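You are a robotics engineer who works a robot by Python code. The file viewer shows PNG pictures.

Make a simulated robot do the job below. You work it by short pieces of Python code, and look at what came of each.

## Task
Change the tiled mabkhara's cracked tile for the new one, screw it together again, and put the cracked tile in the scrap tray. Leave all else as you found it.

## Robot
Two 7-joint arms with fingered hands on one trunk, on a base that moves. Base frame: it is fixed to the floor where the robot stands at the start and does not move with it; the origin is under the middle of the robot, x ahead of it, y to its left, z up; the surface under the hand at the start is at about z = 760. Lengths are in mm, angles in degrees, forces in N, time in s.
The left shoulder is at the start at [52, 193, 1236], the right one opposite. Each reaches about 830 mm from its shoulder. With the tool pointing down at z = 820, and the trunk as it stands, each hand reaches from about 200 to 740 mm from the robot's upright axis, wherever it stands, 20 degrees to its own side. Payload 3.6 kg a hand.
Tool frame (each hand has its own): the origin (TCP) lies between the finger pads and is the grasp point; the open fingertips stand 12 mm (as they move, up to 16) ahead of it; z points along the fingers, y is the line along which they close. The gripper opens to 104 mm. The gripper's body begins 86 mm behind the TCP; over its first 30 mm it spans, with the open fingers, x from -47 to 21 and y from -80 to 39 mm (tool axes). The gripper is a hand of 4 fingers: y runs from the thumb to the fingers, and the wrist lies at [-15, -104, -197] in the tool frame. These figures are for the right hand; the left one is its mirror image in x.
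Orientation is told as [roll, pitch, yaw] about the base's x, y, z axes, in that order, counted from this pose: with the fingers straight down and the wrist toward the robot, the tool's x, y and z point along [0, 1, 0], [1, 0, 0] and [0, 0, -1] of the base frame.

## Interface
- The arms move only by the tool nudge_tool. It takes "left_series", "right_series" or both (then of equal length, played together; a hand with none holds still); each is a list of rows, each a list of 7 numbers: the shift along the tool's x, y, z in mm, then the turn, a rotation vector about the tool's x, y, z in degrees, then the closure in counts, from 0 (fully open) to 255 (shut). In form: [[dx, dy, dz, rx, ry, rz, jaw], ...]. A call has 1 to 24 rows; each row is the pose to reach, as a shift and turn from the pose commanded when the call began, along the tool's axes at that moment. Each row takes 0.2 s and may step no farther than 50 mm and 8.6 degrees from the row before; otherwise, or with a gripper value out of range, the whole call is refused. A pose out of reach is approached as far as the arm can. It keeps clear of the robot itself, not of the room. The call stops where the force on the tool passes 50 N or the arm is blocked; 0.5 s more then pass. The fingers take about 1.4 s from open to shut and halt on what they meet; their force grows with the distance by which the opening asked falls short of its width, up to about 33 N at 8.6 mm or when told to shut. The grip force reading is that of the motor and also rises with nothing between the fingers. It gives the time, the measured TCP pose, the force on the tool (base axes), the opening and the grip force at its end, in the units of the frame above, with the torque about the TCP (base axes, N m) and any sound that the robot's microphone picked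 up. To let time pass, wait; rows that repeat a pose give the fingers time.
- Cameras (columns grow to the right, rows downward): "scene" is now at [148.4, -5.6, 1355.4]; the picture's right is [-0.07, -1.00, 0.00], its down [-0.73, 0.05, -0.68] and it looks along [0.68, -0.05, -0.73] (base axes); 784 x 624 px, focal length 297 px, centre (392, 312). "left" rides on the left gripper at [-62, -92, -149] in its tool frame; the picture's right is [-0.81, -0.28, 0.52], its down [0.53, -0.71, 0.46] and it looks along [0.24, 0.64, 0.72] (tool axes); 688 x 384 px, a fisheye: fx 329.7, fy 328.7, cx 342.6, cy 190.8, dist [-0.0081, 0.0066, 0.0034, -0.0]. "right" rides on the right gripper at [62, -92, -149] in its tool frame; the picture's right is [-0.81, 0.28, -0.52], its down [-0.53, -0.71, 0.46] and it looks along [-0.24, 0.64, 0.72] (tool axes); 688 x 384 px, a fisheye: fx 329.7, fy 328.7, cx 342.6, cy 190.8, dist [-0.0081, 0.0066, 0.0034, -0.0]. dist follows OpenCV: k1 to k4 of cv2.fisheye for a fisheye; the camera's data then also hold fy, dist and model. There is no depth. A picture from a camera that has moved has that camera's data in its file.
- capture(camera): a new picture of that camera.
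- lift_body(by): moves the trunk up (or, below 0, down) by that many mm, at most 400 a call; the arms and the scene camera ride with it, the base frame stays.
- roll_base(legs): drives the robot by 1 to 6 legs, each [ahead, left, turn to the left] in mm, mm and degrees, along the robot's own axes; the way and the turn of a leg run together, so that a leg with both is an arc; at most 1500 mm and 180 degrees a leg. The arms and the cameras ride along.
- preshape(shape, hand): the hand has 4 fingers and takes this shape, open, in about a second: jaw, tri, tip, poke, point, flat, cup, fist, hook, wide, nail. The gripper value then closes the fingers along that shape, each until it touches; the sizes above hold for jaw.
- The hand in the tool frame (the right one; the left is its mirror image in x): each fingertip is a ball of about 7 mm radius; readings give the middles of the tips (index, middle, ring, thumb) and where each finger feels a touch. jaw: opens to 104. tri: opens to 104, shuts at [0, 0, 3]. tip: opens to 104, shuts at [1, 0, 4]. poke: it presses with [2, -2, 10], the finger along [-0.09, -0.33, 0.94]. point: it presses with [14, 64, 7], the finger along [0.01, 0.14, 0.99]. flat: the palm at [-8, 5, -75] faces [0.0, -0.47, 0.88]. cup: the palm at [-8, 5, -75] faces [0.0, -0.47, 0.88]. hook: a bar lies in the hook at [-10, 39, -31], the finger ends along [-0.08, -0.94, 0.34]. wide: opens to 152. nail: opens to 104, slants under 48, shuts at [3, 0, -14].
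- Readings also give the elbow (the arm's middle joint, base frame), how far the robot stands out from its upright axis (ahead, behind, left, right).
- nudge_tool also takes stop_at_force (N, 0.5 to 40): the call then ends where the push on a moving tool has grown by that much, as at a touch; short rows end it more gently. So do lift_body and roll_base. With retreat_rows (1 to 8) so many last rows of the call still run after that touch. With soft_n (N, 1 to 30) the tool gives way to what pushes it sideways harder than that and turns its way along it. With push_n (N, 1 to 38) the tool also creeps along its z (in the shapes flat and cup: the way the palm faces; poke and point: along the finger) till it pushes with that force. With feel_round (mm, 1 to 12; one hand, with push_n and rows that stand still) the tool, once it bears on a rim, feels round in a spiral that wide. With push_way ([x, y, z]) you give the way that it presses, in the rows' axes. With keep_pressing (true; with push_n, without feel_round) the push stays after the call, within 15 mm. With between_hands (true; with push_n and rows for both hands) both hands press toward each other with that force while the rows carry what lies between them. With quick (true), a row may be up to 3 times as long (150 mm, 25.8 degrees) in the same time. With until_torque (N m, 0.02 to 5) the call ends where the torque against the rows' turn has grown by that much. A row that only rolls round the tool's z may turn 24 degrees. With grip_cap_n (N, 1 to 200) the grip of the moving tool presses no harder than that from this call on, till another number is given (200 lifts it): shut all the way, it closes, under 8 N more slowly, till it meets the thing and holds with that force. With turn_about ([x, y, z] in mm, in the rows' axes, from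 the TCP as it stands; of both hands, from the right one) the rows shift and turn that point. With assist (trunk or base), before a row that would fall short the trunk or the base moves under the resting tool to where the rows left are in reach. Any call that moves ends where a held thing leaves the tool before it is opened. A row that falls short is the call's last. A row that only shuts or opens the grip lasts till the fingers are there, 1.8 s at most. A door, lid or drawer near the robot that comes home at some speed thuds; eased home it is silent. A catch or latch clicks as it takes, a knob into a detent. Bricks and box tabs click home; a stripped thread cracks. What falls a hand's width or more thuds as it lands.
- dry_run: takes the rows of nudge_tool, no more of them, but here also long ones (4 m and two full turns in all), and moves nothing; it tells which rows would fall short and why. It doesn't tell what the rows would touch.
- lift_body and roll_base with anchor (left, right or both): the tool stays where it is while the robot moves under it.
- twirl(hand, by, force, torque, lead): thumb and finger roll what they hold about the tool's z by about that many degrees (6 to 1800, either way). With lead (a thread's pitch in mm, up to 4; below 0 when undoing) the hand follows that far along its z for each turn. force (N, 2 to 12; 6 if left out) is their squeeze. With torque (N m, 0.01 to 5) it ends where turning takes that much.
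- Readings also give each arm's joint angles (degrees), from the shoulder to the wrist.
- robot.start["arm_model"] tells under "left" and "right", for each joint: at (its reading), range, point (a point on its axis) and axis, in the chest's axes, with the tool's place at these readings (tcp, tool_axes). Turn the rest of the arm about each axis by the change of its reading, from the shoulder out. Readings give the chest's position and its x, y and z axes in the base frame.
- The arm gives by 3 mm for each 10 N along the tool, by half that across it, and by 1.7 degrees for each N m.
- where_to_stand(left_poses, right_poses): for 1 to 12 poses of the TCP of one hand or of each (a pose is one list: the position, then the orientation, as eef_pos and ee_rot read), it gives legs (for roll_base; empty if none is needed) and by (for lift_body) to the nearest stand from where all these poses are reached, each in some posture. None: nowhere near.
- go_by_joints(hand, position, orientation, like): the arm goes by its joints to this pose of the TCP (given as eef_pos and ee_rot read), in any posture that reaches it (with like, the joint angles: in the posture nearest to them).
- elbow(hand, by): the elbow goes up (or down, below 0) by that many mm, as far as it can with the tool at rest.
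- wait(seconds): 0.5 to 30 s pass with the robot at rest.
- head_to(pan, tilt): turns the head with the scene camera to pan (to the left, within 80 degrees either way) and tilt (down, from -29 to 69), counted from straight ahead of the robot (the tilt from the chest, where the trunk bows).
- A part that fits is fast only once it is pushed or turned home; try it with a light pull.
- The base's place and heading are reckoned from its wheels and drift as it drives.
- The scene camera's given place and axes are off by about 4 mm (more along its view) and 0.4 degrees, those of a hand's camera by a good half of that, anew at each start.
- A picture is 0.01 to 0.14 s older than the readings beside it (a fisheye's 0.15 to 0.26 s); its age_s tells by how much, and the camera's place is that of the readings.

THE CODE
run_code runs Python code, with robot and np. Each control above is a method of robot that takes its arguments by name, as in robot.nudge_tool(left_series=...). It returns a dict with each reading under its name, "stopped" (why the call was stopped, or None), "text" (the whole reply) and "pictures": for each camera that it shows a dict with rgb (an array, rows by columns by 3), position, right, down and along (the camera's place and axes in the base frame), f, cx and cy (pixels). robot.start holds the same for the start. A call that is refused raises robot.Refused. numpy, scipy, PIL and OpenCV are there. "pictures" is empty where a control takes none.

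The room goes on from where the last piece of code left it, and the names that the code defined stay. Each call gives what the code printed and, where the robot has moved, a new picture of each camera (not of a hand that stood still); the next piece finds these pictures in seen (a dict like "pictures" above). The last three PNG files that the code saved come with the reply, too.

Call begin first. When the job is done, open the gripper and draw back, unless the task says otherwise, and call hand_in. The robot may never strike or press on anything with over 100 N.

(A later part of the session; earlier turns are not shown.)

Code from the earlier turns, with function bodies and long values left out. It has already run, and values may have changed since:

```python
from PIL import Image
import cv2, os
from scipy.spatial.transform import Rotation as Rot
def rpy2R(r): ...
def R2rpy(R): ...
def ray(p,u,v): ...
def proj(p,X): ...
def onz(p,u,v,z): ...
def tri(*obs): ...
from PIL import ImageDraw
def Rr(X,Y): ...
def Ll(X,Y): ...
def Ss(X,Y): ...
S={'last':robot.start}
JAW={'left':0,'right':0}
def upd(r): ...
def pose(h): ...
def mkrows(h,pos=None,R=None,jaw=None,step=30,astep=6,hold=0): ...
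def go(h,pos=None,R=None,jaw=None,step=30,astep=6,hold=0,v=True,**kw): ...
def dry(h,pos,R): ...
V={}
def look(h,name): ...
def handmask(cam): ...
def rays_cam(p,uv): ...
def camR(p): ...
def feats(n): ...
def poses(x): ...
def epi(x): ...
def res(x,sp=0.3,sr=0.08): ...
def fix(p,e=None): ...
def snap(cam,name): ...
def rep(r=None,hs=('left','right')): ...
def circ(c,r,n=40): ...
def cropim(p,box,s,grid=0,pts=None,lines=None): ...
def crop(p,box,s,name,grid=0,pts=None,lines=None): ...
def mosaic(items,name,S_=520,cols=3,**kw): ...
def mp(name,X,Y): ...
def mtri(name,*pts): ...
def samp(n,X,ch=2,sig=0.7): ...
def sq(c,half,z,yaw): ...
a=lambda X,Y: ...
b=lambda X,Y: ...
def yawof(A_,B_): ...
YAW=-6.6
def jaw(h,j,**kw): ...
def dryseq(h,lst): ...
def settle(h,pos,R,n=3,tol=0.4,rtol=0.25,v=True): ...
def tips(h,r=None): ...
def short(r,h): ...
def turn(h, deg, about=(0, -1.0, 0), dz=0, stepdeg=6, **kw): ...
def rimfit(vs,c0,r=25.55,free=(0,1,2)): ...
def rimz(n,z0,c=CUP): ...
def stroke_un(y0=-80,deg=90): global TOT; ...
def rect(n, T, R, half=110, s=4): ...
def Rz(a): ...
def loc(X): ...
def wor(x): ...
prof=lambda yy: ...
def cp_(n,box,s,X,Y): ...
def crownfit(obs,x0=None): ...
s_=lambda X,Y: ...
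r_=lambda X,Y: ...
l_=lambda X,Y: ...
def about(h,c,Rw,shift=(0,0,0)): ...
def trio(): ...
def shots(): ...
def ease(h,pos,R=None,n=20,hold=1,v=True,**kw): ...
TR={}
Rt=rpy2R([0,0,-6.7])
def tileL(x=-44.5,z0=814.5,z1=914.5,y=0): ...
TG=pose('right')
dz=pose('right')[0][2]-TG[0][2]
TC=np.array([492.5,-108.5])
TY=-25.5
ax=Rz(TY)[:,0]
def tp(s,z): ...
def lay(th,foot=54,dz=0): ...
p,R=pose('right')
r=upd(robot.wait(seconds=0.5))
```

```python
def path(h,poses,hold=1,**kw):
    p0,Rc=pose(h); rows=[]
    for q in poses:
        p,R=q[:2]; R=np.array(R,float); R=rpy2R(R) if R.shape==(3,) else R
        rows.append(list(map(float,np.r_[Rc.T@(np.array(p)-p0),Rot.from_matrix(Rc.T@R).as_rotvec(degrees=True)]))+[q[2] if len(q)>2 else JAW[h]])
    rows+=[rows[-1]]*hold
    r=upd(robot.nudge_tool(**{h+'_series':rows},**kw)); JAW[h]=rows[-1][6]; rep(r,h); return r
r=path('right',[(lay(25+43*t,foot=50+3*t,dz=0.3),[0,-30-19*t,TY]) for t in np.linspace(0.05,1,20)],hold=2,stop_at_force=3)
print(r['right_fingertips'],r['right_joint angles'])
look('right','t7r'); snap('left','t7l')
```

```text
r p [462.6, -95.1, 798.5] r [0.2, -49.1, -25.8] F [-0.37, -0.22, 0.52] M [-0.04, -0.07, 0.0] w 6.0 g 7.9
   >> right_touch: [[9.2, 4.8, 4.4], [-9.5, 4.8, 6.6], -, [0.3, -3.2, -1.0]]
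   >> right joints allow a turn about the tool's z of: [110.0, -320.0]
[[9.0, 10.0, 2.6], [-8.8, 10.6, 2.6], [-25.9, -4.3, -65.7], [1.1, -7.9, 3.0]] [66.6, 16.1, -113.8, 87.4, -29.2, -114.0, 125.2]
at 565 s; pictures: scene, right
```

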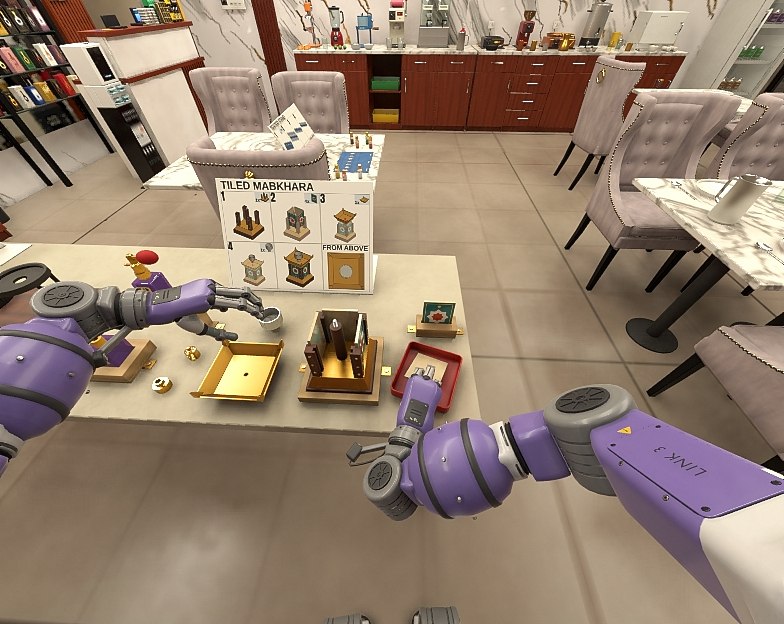

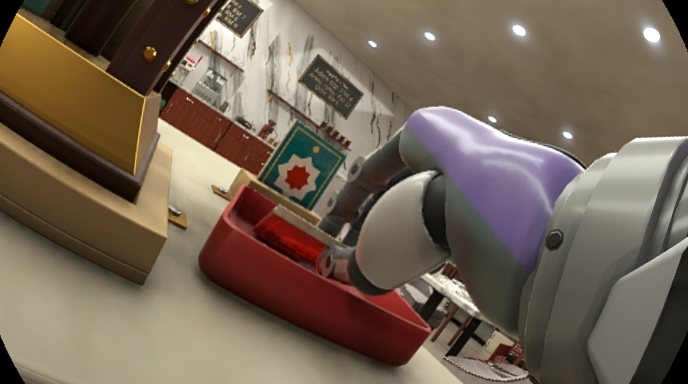

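```python
th0=tips('right')[3]; print((th0[:2]-TC)@ax[:2],th0[2])
def wid(j): return np.interp(j,[60,100,130,160,180,215,226,240],[80.5,63.9,49.5,38.1,30.3,17,11.5,6])
def thumbpose(th,pitch,j):
    R=rpy2R([0,pitch,TY]); return (th-R@np.array([0,-(wid(j)/2+7.7),3.]),R,int(j))
r=upd(robot.nudge_tool(right_series=[[0,0,0,0,0,0,238]]*2)); JAW['right']=238
r=path('right',[thumbpose(th0-2*t*ax+[0,0,-1*t],-49+29*t,232-27*t) for t in np.linspace(0.07,1,14)],hold=2,stop_at_force=3)
snap('right','t8r'); th1=tips('right')[3]; print((th1[:2]-TC)@ax[:2],th1[2])
crop(V['t8r'],(180,150,460,384),4,'a.png')
```

```text
-36.884721936401306 790.9317026393214
r p [471.9, -97.6, 800.3] r [0.1, -20.3, -25.6] F [-0.17, 0.23, -0.47] M [0.04, 0.01, -0.05] w 21.0 g 0.1
   >> right_touch: [-, -, -, [0.0, -11.7, -1.5]]
   >> right joints allow a turn about the tool's z of: [40.0, -110.0]
-38.889470244244876 791.7570619405454
at 570 s; pictures: scene, right, a.png
```

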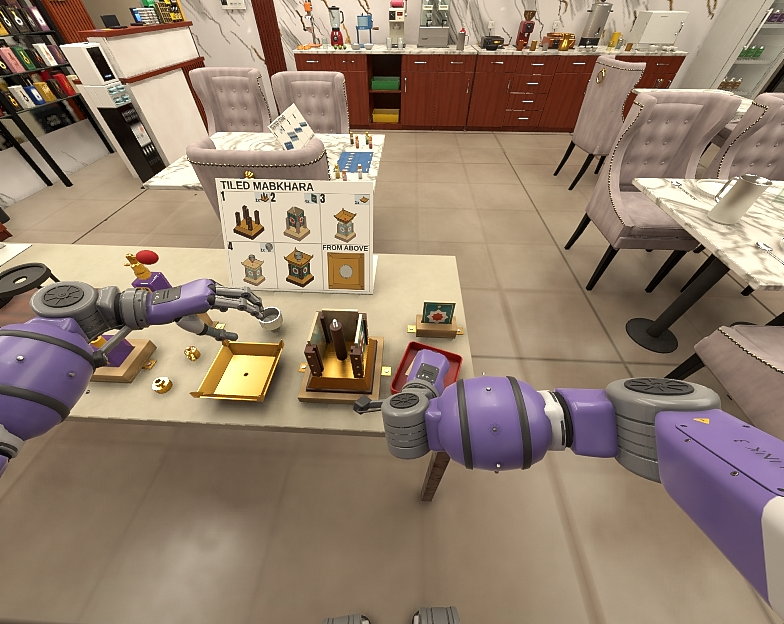

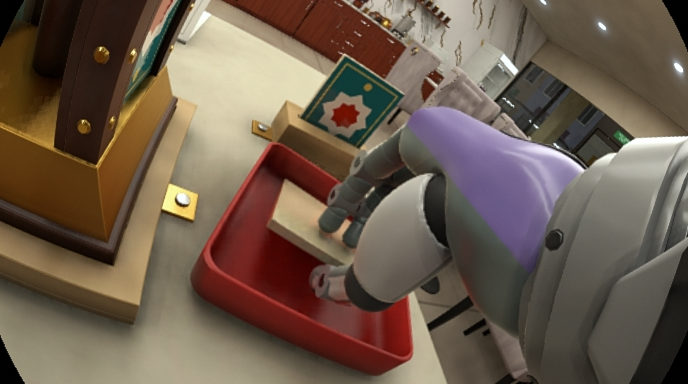

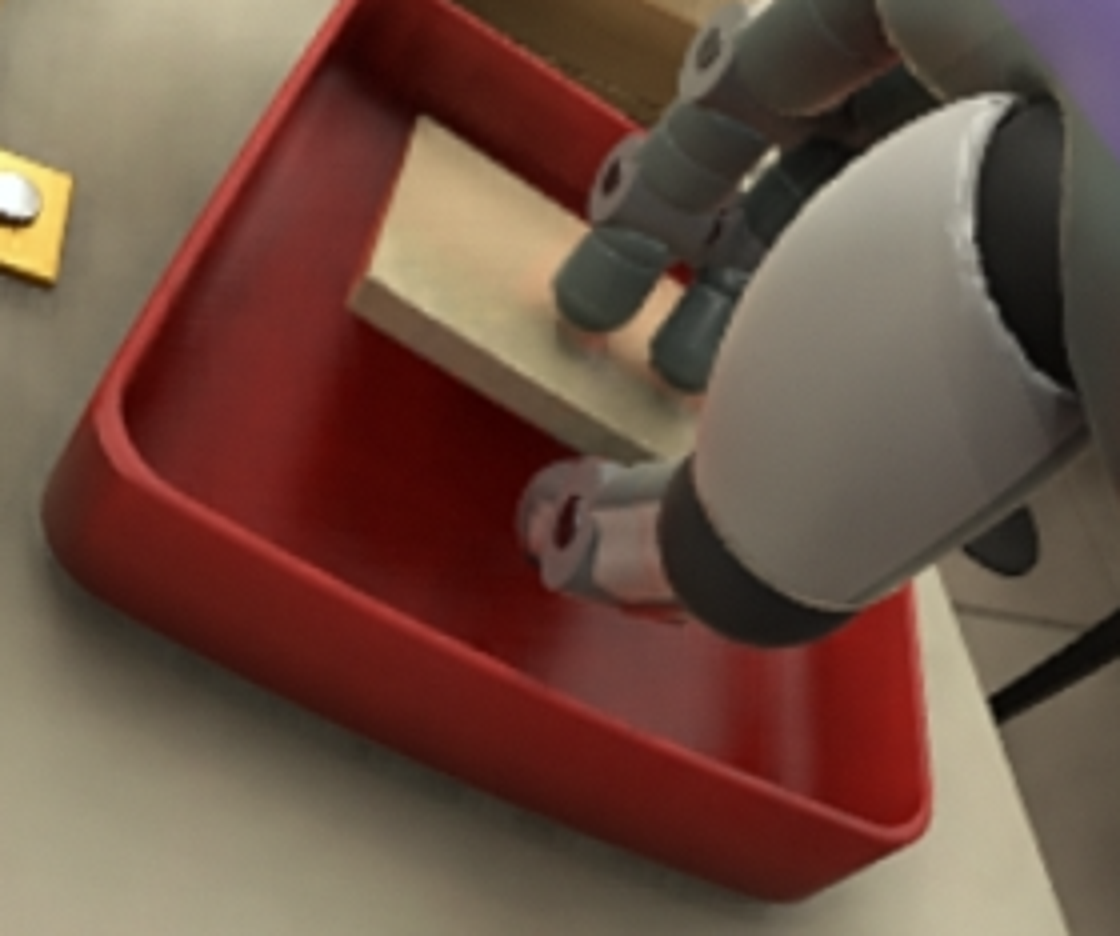

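```python
r=path('right',[thumbpose(th1-5*t*ax+[0,0,-15*t],-20+12*t,205-35*t) for t in np.linspace(0.07,1,14)],hold=2,stop_at_force=3)
th2=tips('right')[3]; print((th2[:2]-TC)@ax[:2],th2[2])
if not r['stopped']:
    r=path('right',[thumbpose(th2-7*t*ax+[0,0,2*t],-8+4*t,170-20*t) for t in np.linspace(0.1,1,8)],hold=2,stop_at_force=3)
look('right','t9r'); th3=tips('right')[3]; print((th3[:2]-TC)@ax[:2],th3[2])
crop(V['t9r'],(180,150,460,384),4,'a.png')
```

```text
r p [474.5, -98.1, 781.9] r [-0.2, -7.8, -25.7] F [-0.07, -0.07, 0.33] M [-0.03, 0.05, 0.0] w 34.3 g 0.0
   >> right joints allow a turn about the tool's z of: [90.0, -100.0]
-45.18357174294188 775.520622047339
r p [473.4, -96.1, 782.8] r [0.0, -4.1, -25.4] F [0.08, -0.25, 0.18] M [-0.02, -0.01, 0.0] w 41.9 g 0.1
   >> right joints allow a turn about the tool's z of: [90.0, -90.0]
-50.889463869713055 777.6628507432924
at 576 s; pictures: scene, right, a.png
```

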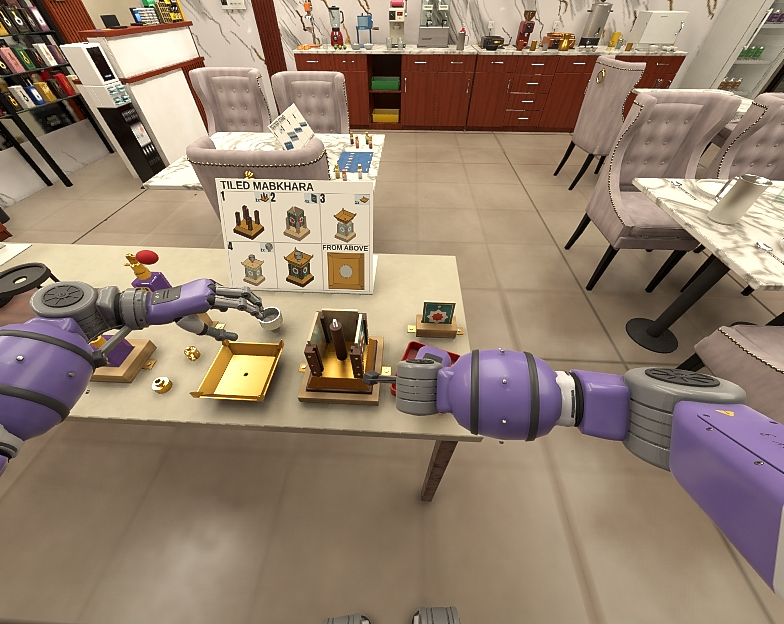

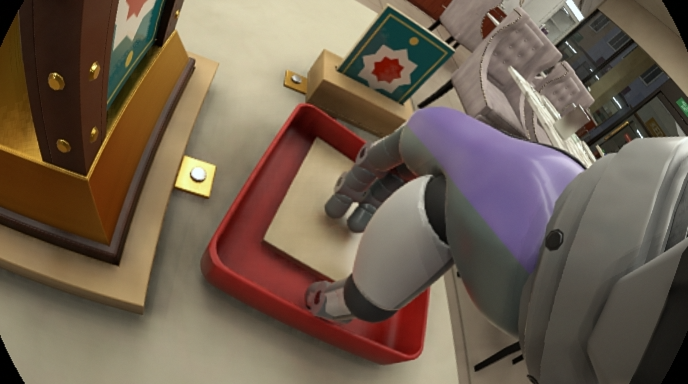

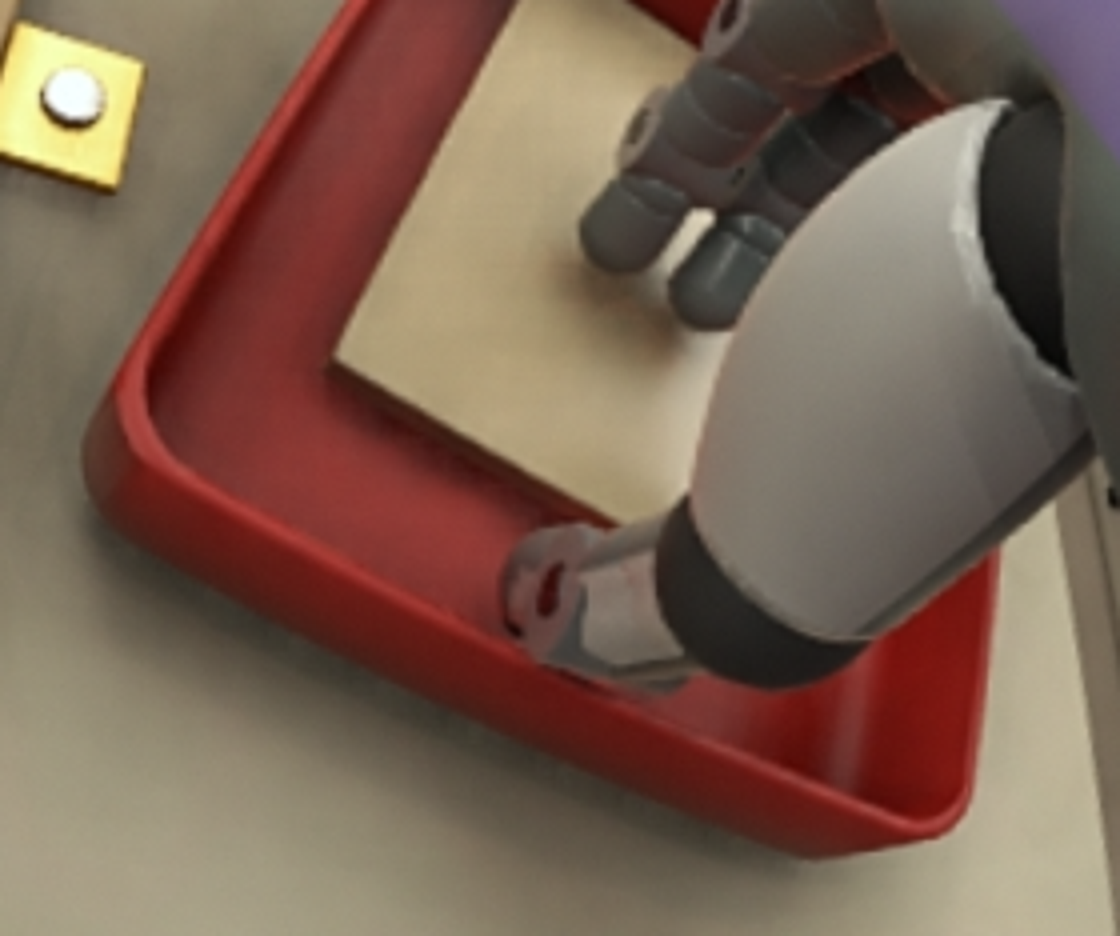

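```python
p,R=pose('right')
go('right',p+[0,0,45]+4*ax,R,step=8,stop_at_force=3)
go('right',[500,-130,930],[0,0,-15],step=25)
Pn=wor([128.3,-219,858.0])
go('right',Pn+[0,0,70],Rt,step=25,jaw=210)
go('right',Pn+[0,0,28],Rt,step=10,hold=2); print(S['last']['right_joint angles'],loc(pose('right')[0]))
look('right','nt0')
mosaic([('nt0',wor([129,-215,850]),70)],'a.png',S_=900,cols=1,lines=tileL(x=129.3,y=-215,z0=766,z1=866),pts=tips('right'))
```

```text
r p [475.7, -98.6, 827.5] r [0.0, -4.1, -25.4] F [0.1, -0.1, 0.1] M [0.0, 0.01, 0.05] w 41.9 g 0.2
   >> right joints allow a turn about the tool's z of: [80.0, -90.0]
r p [500.3, -129.4, 929.8] r [-0.2, -0.2, -14.8] F [-0.1, -0.4, 0.2] M [0.01, 0.0, -0.03] w 41.9 g 0.0
   >> right joints allow a turn about the tool's z of: [100.0, -230.0]
r p [629.9, -156.4, 929.3] r [0.1, 0.0, -6.7] F [-0.8, 0.0, -0.5] M [0.0, 0.02, -0.01] w 16.9 g 0.1
   >> right joints allow a turn about the tool's z of: [90.0, -90.0]
r p [629.3, -155.2, 884.4] r [0.2, 0.0, -6.7] F [0.23, -0.15, 0.13] M [-0.02, 0.0, 0.02] w 19.0 g 0.0
   >> right joints allow a turn about the tool's z of: [80.0, -90.0]
[86.2, 33.7, -78.5, 80.2, 37.7, -62.8, 61.9] [ 127.85972874 -219.35790336  884.4       ]
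at 584 s; pictures: scene, right, a.png
```

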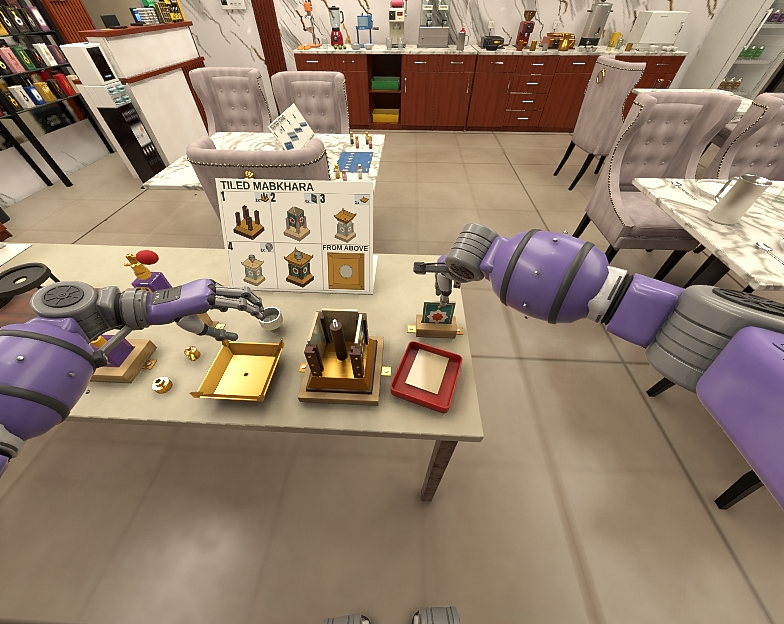

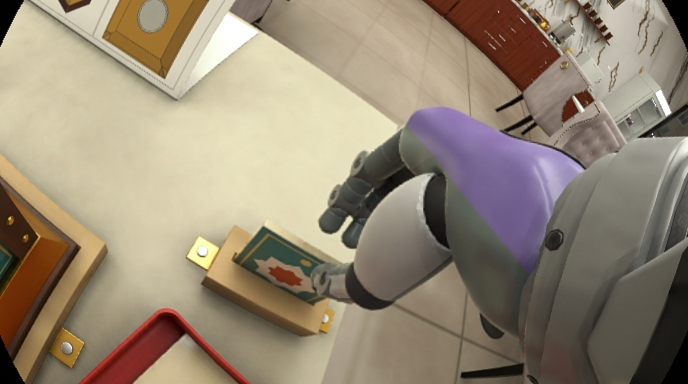

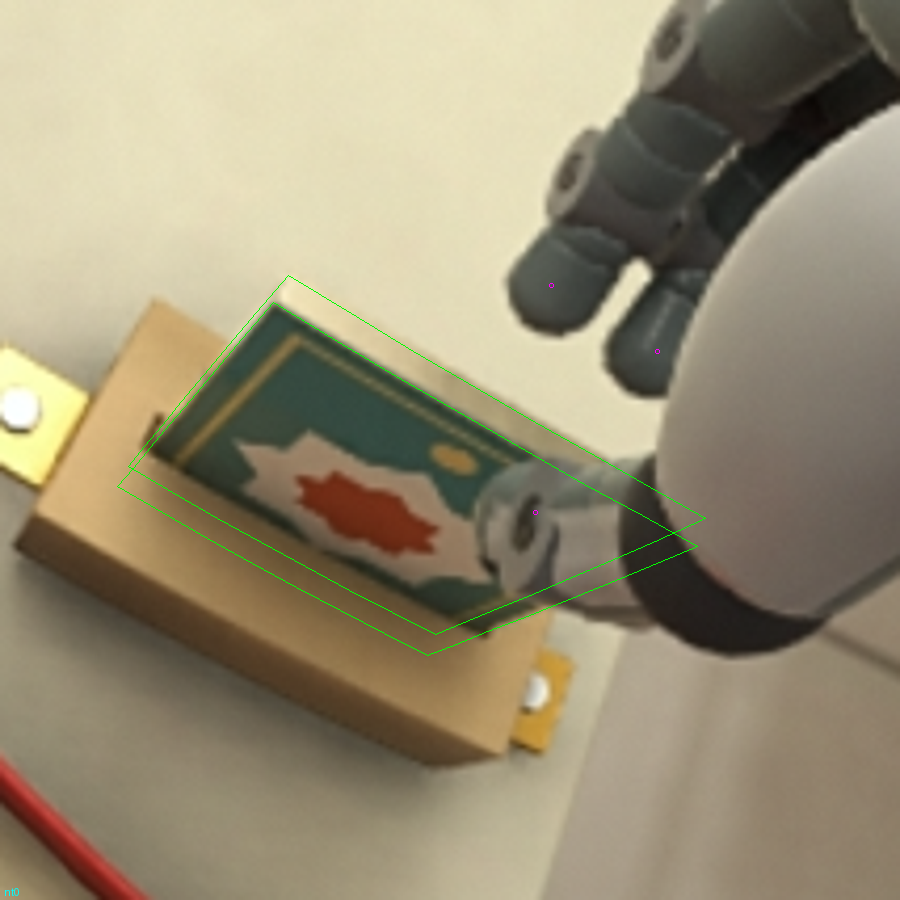

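```python
Pn=wor([127.6,-219,858.0])
r=go('right',Pn,Rt,step=3,hold=2,stop_at_force=2.5)
settle('right',Pn,Rt,n=2,tol=0.8,rtol=0.3)
r=upd(robot.nudge_tool(right_series=[[0,0,0,0,0,0,j] for j in (220,228,236,245,255,255,255,255)],grip_cap_n=8)); JAW['right']=255; rep(r,'right'); print(r['right_fingertips'],loc(pose('right')[0]).round(1))
NG=pose('right'); snap('right','nt1')
r=go('right',NG[0]+[0,0,15],NG[1],step=2,hold=2,stop_at_force=4)
if not r['stopped']: r=go('right',NG[0]+[0,0,50],NG[1],step=4,hold=2,stop_at_force=4)
look('right','nt2')
Image.fromarray(np.hstack([np.array(cropim(V[n],(220,180,380,320),3.3)) for n in ('t3r','nt1','nt2')])).save('a.png')
```

```text
r p [629.1, -152.7, 857.5] r [0.2, 0.0, -6.7] F [0.83, -0.32, -0.26] M [0.0, -0.01, -0.01] w 19.0 g 0.1
   >> right joints allow a turn about the tool's z of: [70.0, -80.0]
r p [629.1, -154.6, 858.8] r [0.3, 0.0, -6.7] F [0.58, 0.32, 0.31] M [-0.01, 0.0, 0.01] w 19.0 g 0.1
   >> right joints allow a turn about the tool's z of: [80.0, -80.0]
r p [629.1, -154.6, 858.5] r [0.3, 0.0, -6.7] F [0.03, 0.02, -0.07] M [0.02, 0.01, -0.02] w 8.5 g 7.9
   >> right_touch: [[7.3, 4.3, 3.1], [-7.5, 3.8, 2.2], -, [0.0, -1.8, 2.5]]
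   >> right joints allow a turn about the tool's z of: [80.0, -80.0]
[[8.4, 9.2, 3.2], [-8.5, 9.1, 3.4], [-24.9, -5.2, -65.5], [-0.6, -8.1, 2.0]] [ 127.6 -218.8  858.5]
r p [629.2, -155.7, 872.1] r [0.3, 0.0, -6.7] F [0.4, 0.35, -1.17] M [0.01, -0.02, 0.02] w 8.3 g 7.9
   >> right_touch: [[7.5, 4.8, 3.2], [-9.4, 4.1, 3.5], -, [-0.3, -2.2, 1.6]]
   >> right joints allow a turn about the tool's z of: [80.0, -80.0]
r p [629.4, -153.6, 910.1] r [0.3, 0.0, -6.7] F [0.11, -0.25, -0.87] M [0.04, 0.01, -0.01] w 6.7 g 7.6
   >> right_touch: [[8.3, 3.8, 3.9], [-8.5, 4.3, 2.8], -, [0.3, -2.6, 1.9]]
   >> right joints allow a turn about the tool's z of: [80.0, -90.0]
at 596 s; pictures: scene, right, a.png
```

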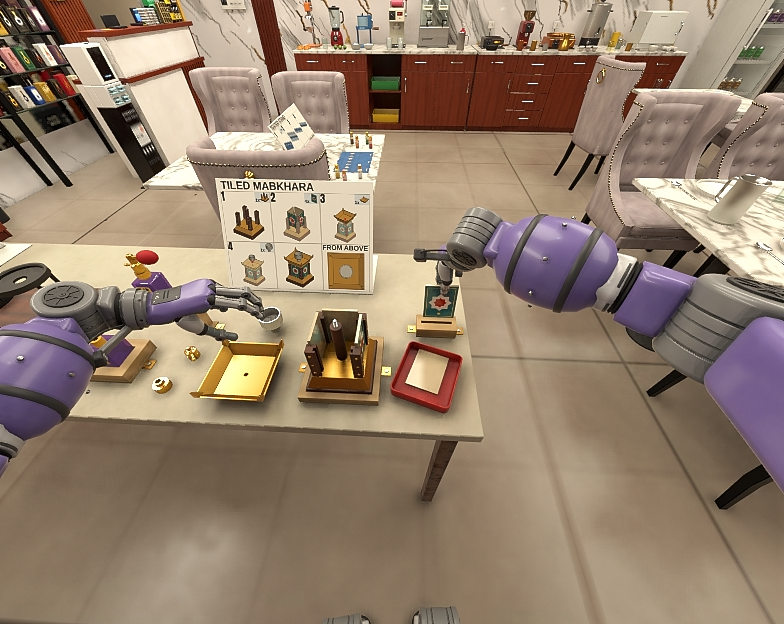

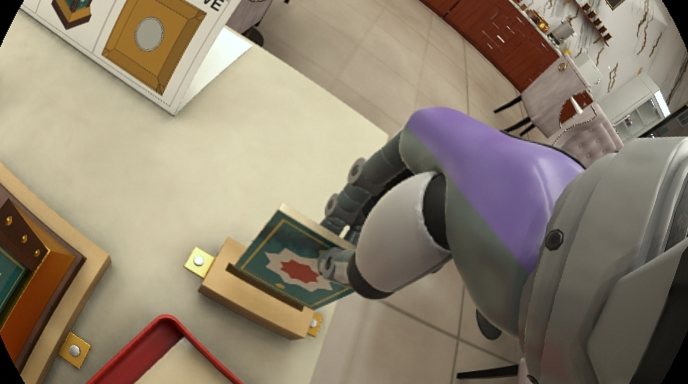

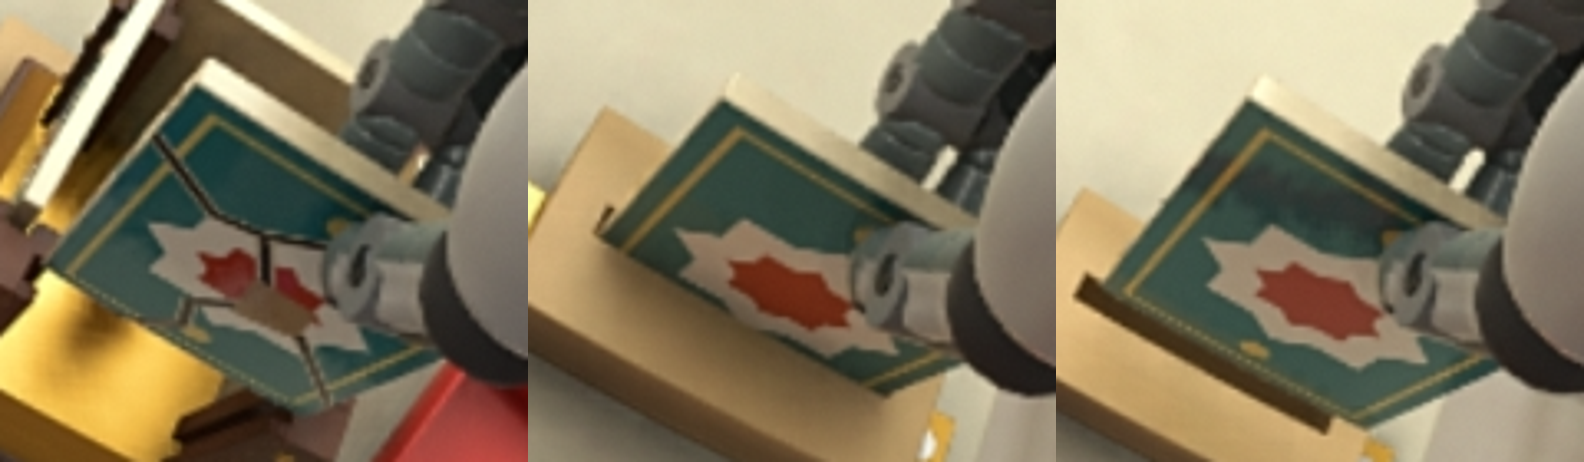

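```python
ease('right',wor([60,-205,1025]),Rt,n=14,v=False)
ease('right',wor([-55,-110,1028]),Rt,n=14,v=False)
ease('right',wor([-47,-4,1025]),Rt,n=14)
go('right',wor([-45.5,-4,1000]),Rt,step=4,hold=3,stop_at_force=3)
look('left','u0l'); snap('right','u0r'); print(loc(pose('right')[0]).round(1),S['last']['right_joint angles'])
zb=pose('right')[0][2]-92.5
mosaic([('u0l',wor([-42,0,908]),55),('u0r',wor([-45,0,905]),55),('t3l',wor([-42,0,908]),55),('t3r',wor([-45,0,905]),55)],'a.png',S_=760,cols=2)
```

```text
r p [481.3, 77.2, 1026.5] r [0.0, -0.1, -6.7] F [-0.8, -0.4, -1.1] M [0.0, 0.02, -0.02] w 5.9 g 8.2
   >> right_touch: [[8.8, 3.9, 2.8], [-8.4, 4.4, 2.8], -, [0.2, -2.3, 1.7]]
   >> right joints allow a turn about the tool's z of: [100.0, -180.0]
r p [481.2, 80.5, 999.4] r [0.1, -0.1, -6.7] F [0.28, 0.32, -1.06] M [-0.01, 0.02, 0.02] w 5.9 g 8.1
   >> right_touch: [[8.8, 4.1, 2.6], [-8.3, 4.2, 2.9], -, [0.4, -1.9, 1.9]]
   >> right joints allow a turn about the tool's z of: [100.0, -180.0]
[-46.2  -2.3 999.5] [98.0, 8.5, -83.5, 102.0, 40.4, -100.7, 92.8]
at 608 s; pictures: scene, right, a.png
```

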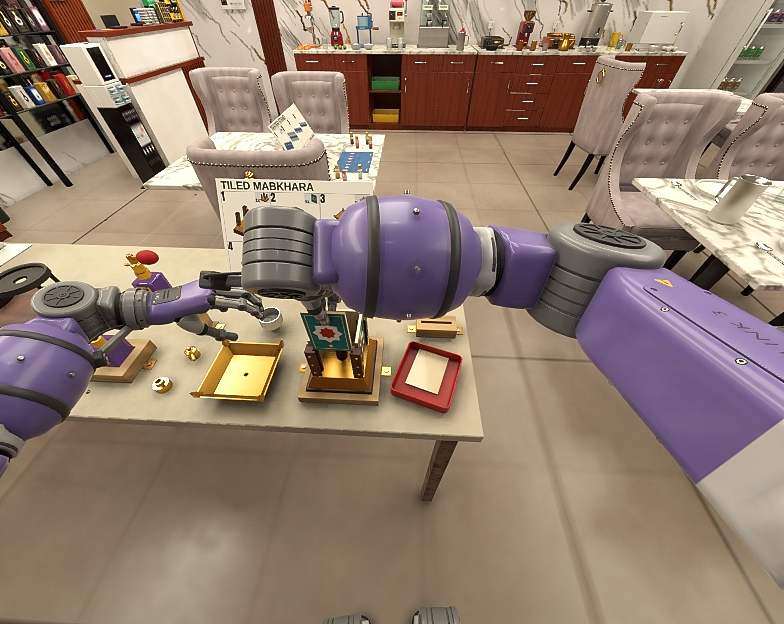

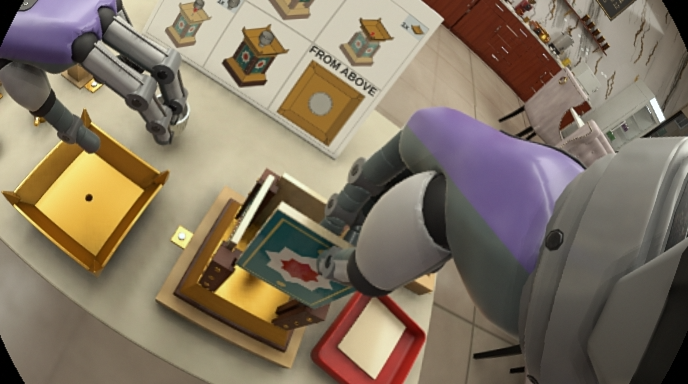

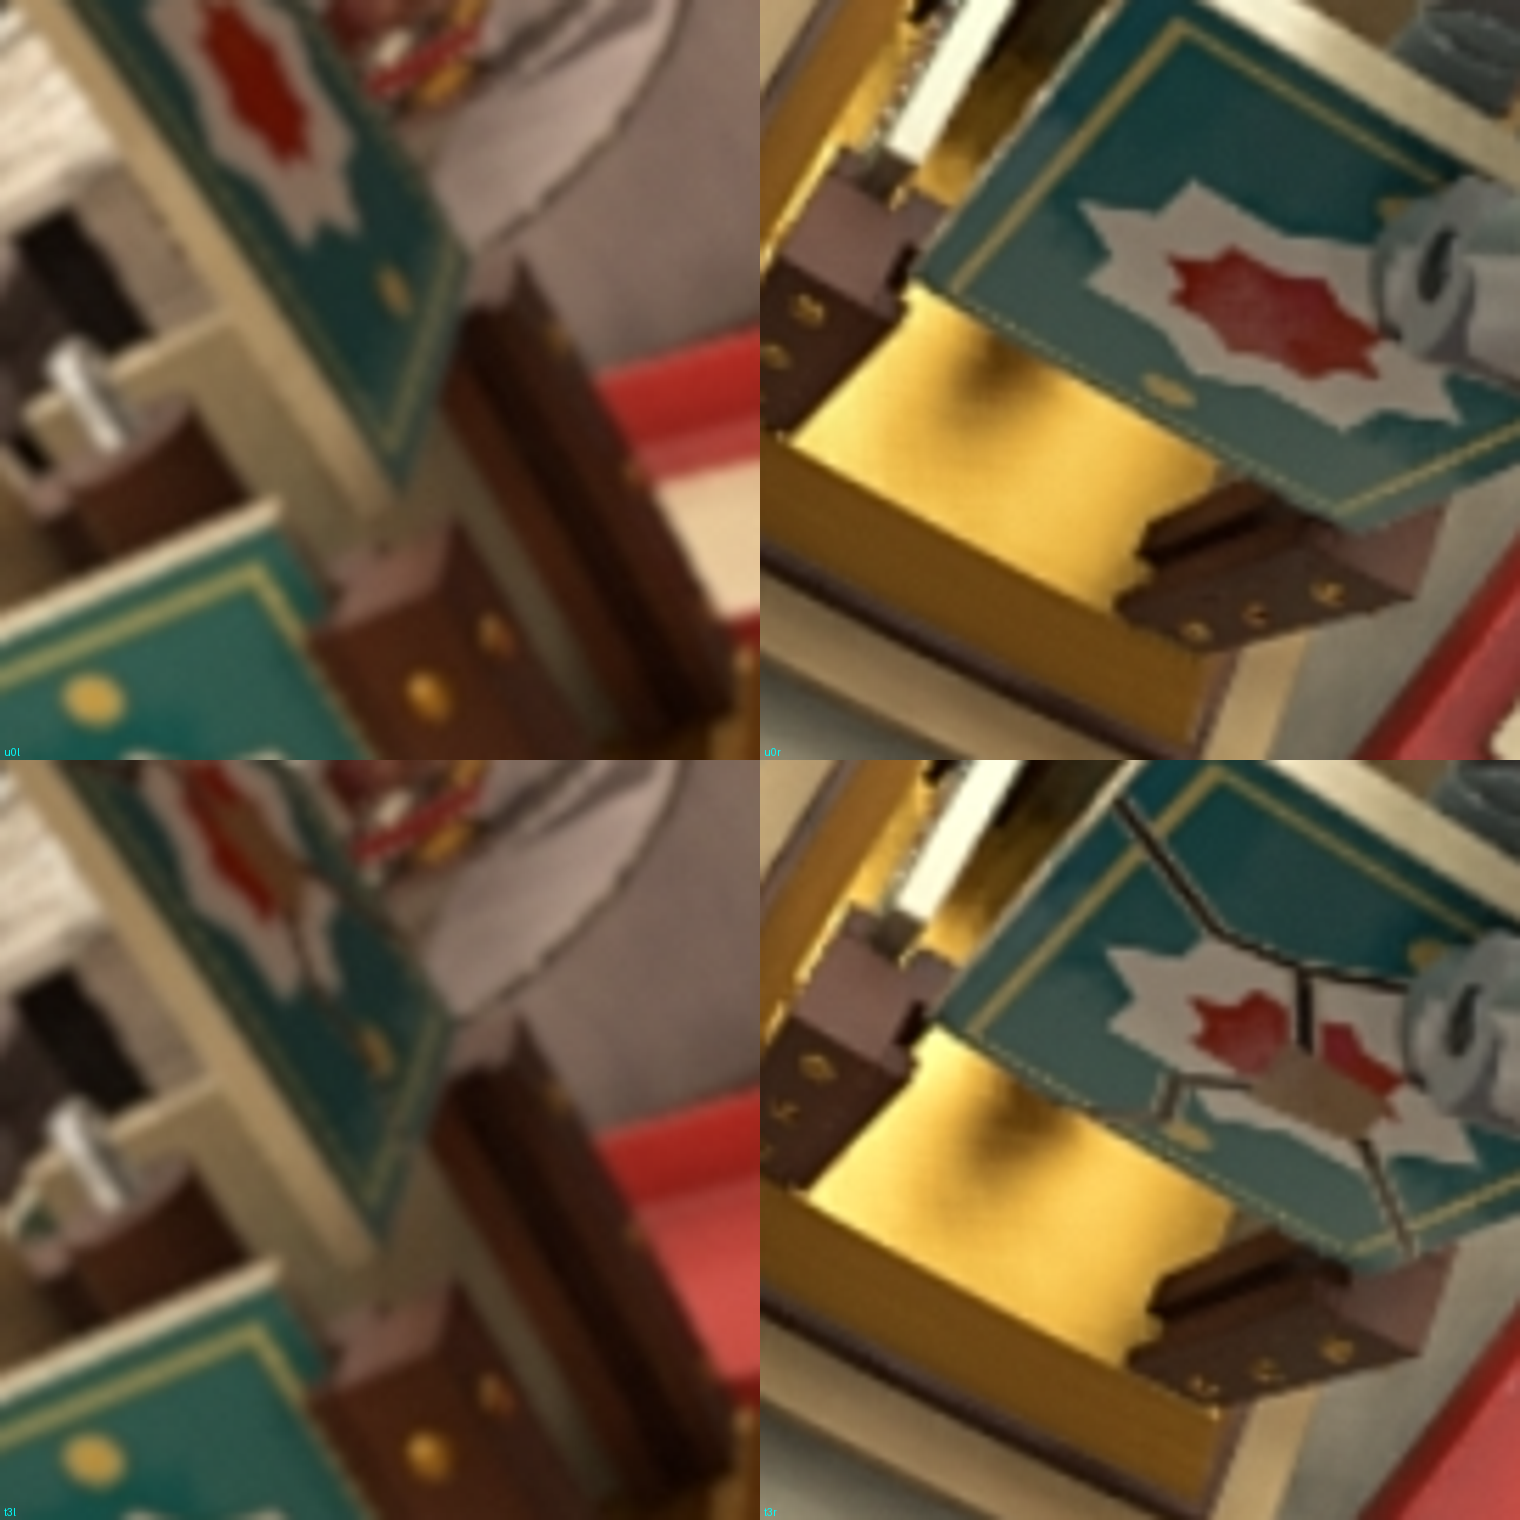

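```python
for n,q in {'newL':((404,495),(913,277)),'newR':((473,258),(1360,535)),'oldL':((386,1258),(935,1022)),'oldR':((459,1020),(1370,1275)),'postNL':((438,600),(778,256)),'postNR':((523,257),(1417,597))}.items():
    X,e=mtri('a.png',*q); print(n,loc(X).round(1),e)
def topview(n,z,cx,cy,hx,hy,s=12):
    xs,ys=np.meshgrid(np.arange(cx+hx,cx-hx,-1/s),np.arange(cy+hy,cy-hy,-1/s),indexing='ij')
    X=wor(np.c_[xs.ravel(),ys.ravel(),np.full(xs.size,z)]); q=proj(V[n],X).astype(np.float32).reshape(xs.shape+(2,))
    im=Image.fromarray(cv2.remap(V[n]['rgb'],q[...,0],q[...,1],cv2.INTER_CUBIC)); im=im.point(lambda v:int(255*(v/255)**0.65)); d=ImageDraw.Draw(im)
    for x in range(int(np.ceil((cx-hx)/5))*5,int(cx+hx),5): Y=(cx+hx-x)*s; d.line([(0,Y),(10,Y)],fill=(0,255,255)); d.line([(im.width-10,Y),(im.width,Y)],fill=(0,255,255)); d.text((12,Y-5),str(x),fill=(0,255,255))
    for y in range(int(np.ceil((cy-hy)/5))*5,int(cy+hy),5): Xp=(cy+hy-y)*s; d.line([(Xp,0),(Xp,10)],fill=(0,255,255)); d.text((Xp+2,10),str(y),fill=(0,255,255))
    d.text((40,im.height-14),n,fill=(255,255,0)); return np.array(im)
Image.fromarray(np.vstack([topview(n,z,-44,0,14,58) for n,z in (('t4r',899.5),('u0r',899.5),('t2r',899.5),('m3',899.5))])).save('b.png')
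```

```text
newL [-49.2  36.3 906.6] [0.8, 0.8]
newR [-51.1 -36.8 907.9] [0.2, 0.2]
oldL [-46.2  34.6 906.6] [0.8, 0.8]
oldR [-48.4 -37.3 908.5] [0.4, 0.4]
postNL [-53.6  53.7 899.3] [0.4, 0.4]
postNR [-53.4 -52.  899.7] [0.6, 0.6]
at 608 s; pictures: b.png
```

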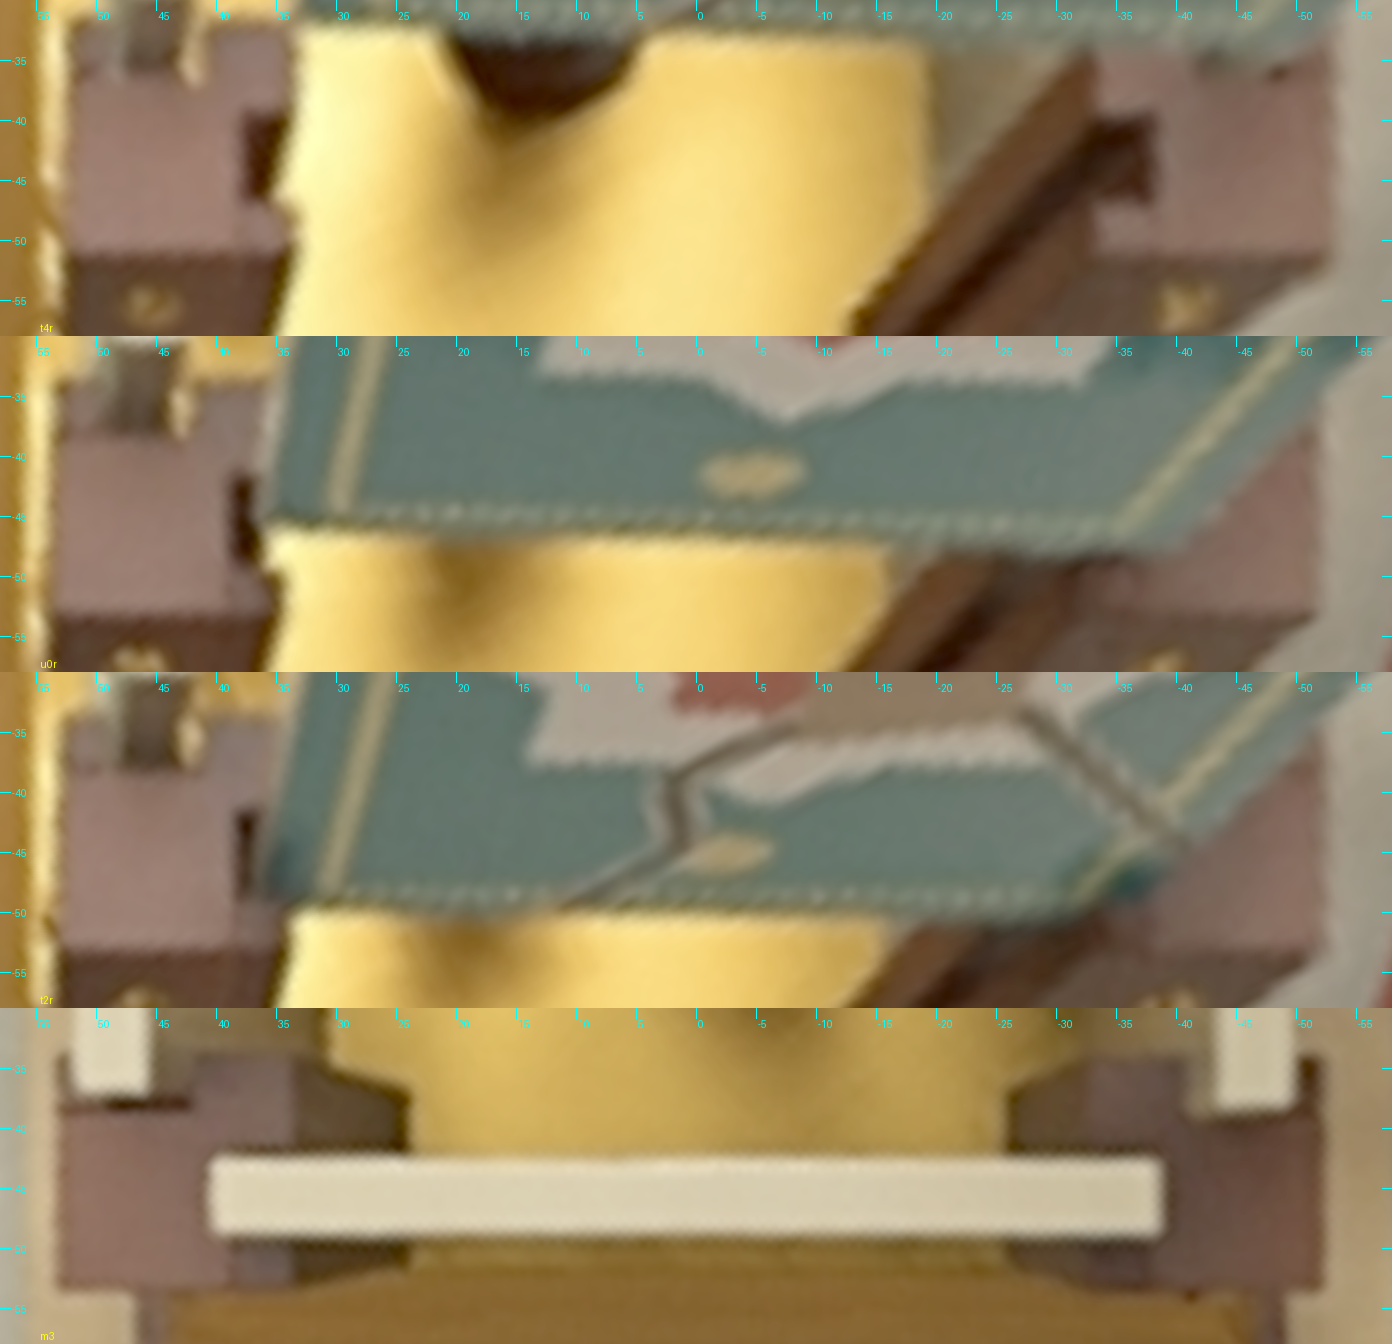

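```python
p,R=pose('right')
Rw=Rz(1.5)@Rot.from_rotvec(-1.2*Rz(YAW)[:,1],degrees=True).as_matrix()
go('right',p+Rz(YAW)@np.array([0.5,0.8,-4.3]),Rw@R,step=1.5,hold=4,stop_at_force=1.5)
def chk(tag):
    look('left',tag+'l'); snap('right',tag+'r'); print(loc(pose('right')[0]).round(1))
    mosaic([(tag+'l',wor([-42,0,903]),45),(tag+'r',wor([-45,0,903]),52)],'a.png',S_=760,cols=2)
    Image.fromarray(topview(tag+'r',899.5,-44,0,14,58)).save('b.png')
chk('u1')
```

```text
r p [481.3, 81.2, 995.1] r [0.1, -1.2, -5.1] F [-0.15, -0.12, -0.83] M [-0.04, -0.04, -0.03] w 6.5 g 7.8
   >> right_touch: [[9.2, 4.9, 2.3], [-8.5, 3.8, 2.7], -, [-0.3, -2.0, 1.7]]
   >> right joints allow a turn about the tool's z of: [110.0, -180.0]
[-46.3  -1.4 995.2]
at 610 s; pictures: scene, right, a.png, b.png
```

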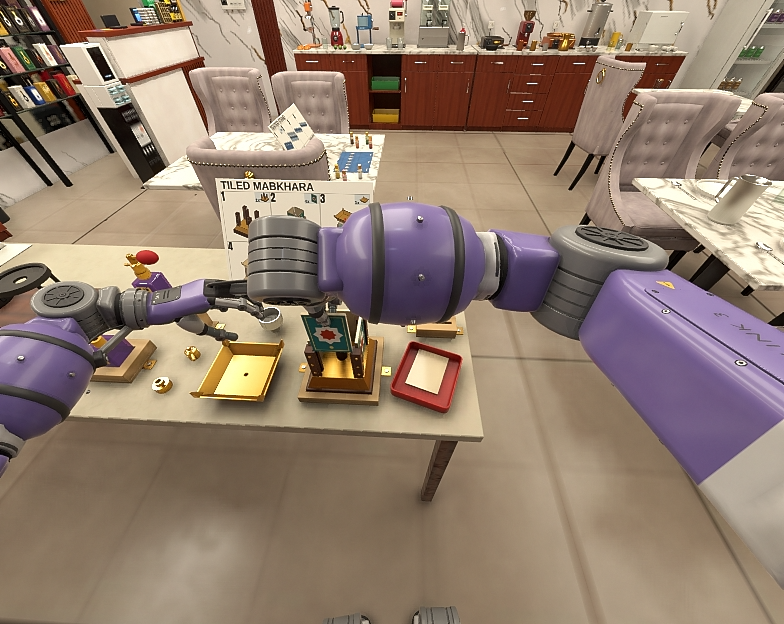

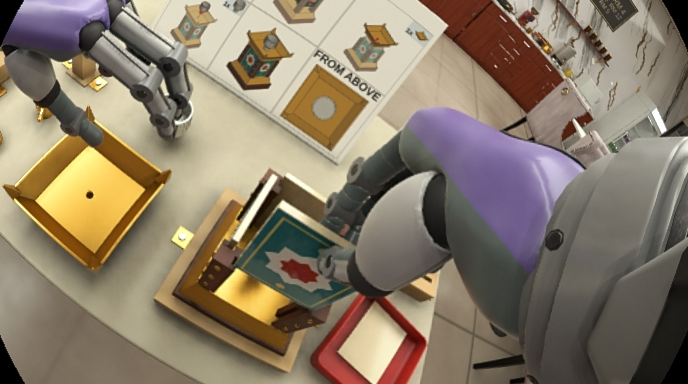

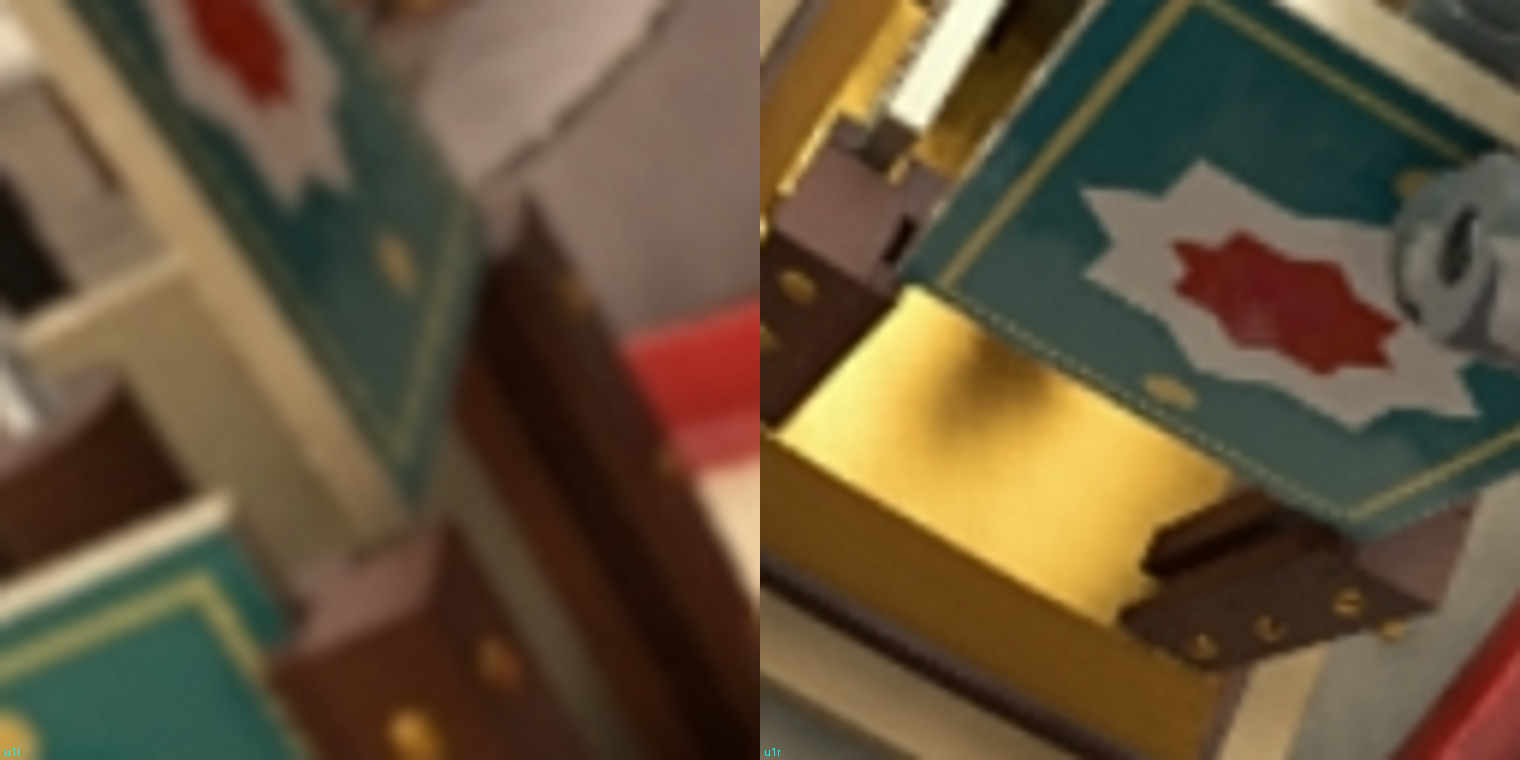

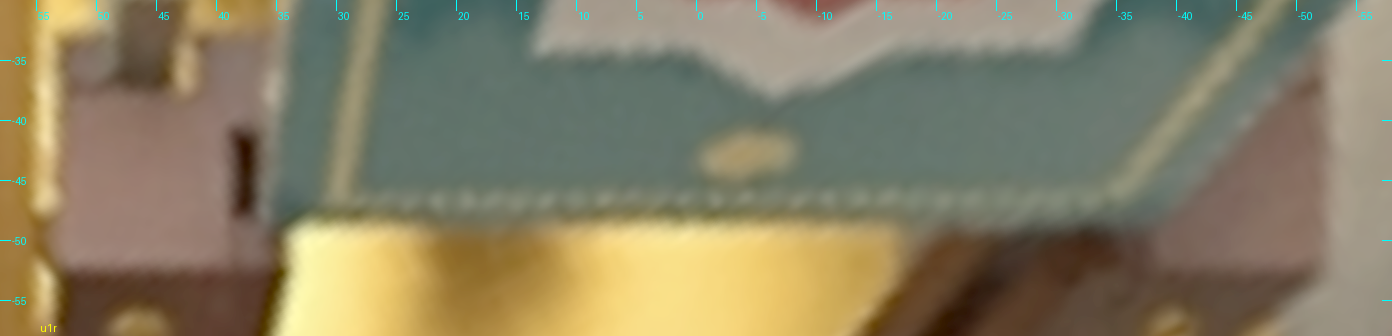

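```python
p,R=pose('right')
go('right',p+Rz(YAW)@np.array([2.4,1.2,-1.0]),R,step=1.5,hold=4,stop_at_force=1.5)
chk('u2')
```

```text
r p [483.8, 81.8, 993.1] r [0.1, -1.2, -5.1] F [0.29, 0.09, -0.94] M [0.01, 0.02, -0.03] w 6.5 g 8.6
   >> right_touch: [[9.1, 5.1, 3.1], [-8.3, 4.0, 2.7], -, [0.7, -1.6, 2.2]]
   >> right joints allow a turn about the tool's z of: [100.0, -180.0]
[-4.390e+01 -7.000e-01  9.931e+02]
at 612 s; pictures: scene, a.png, b.png
```

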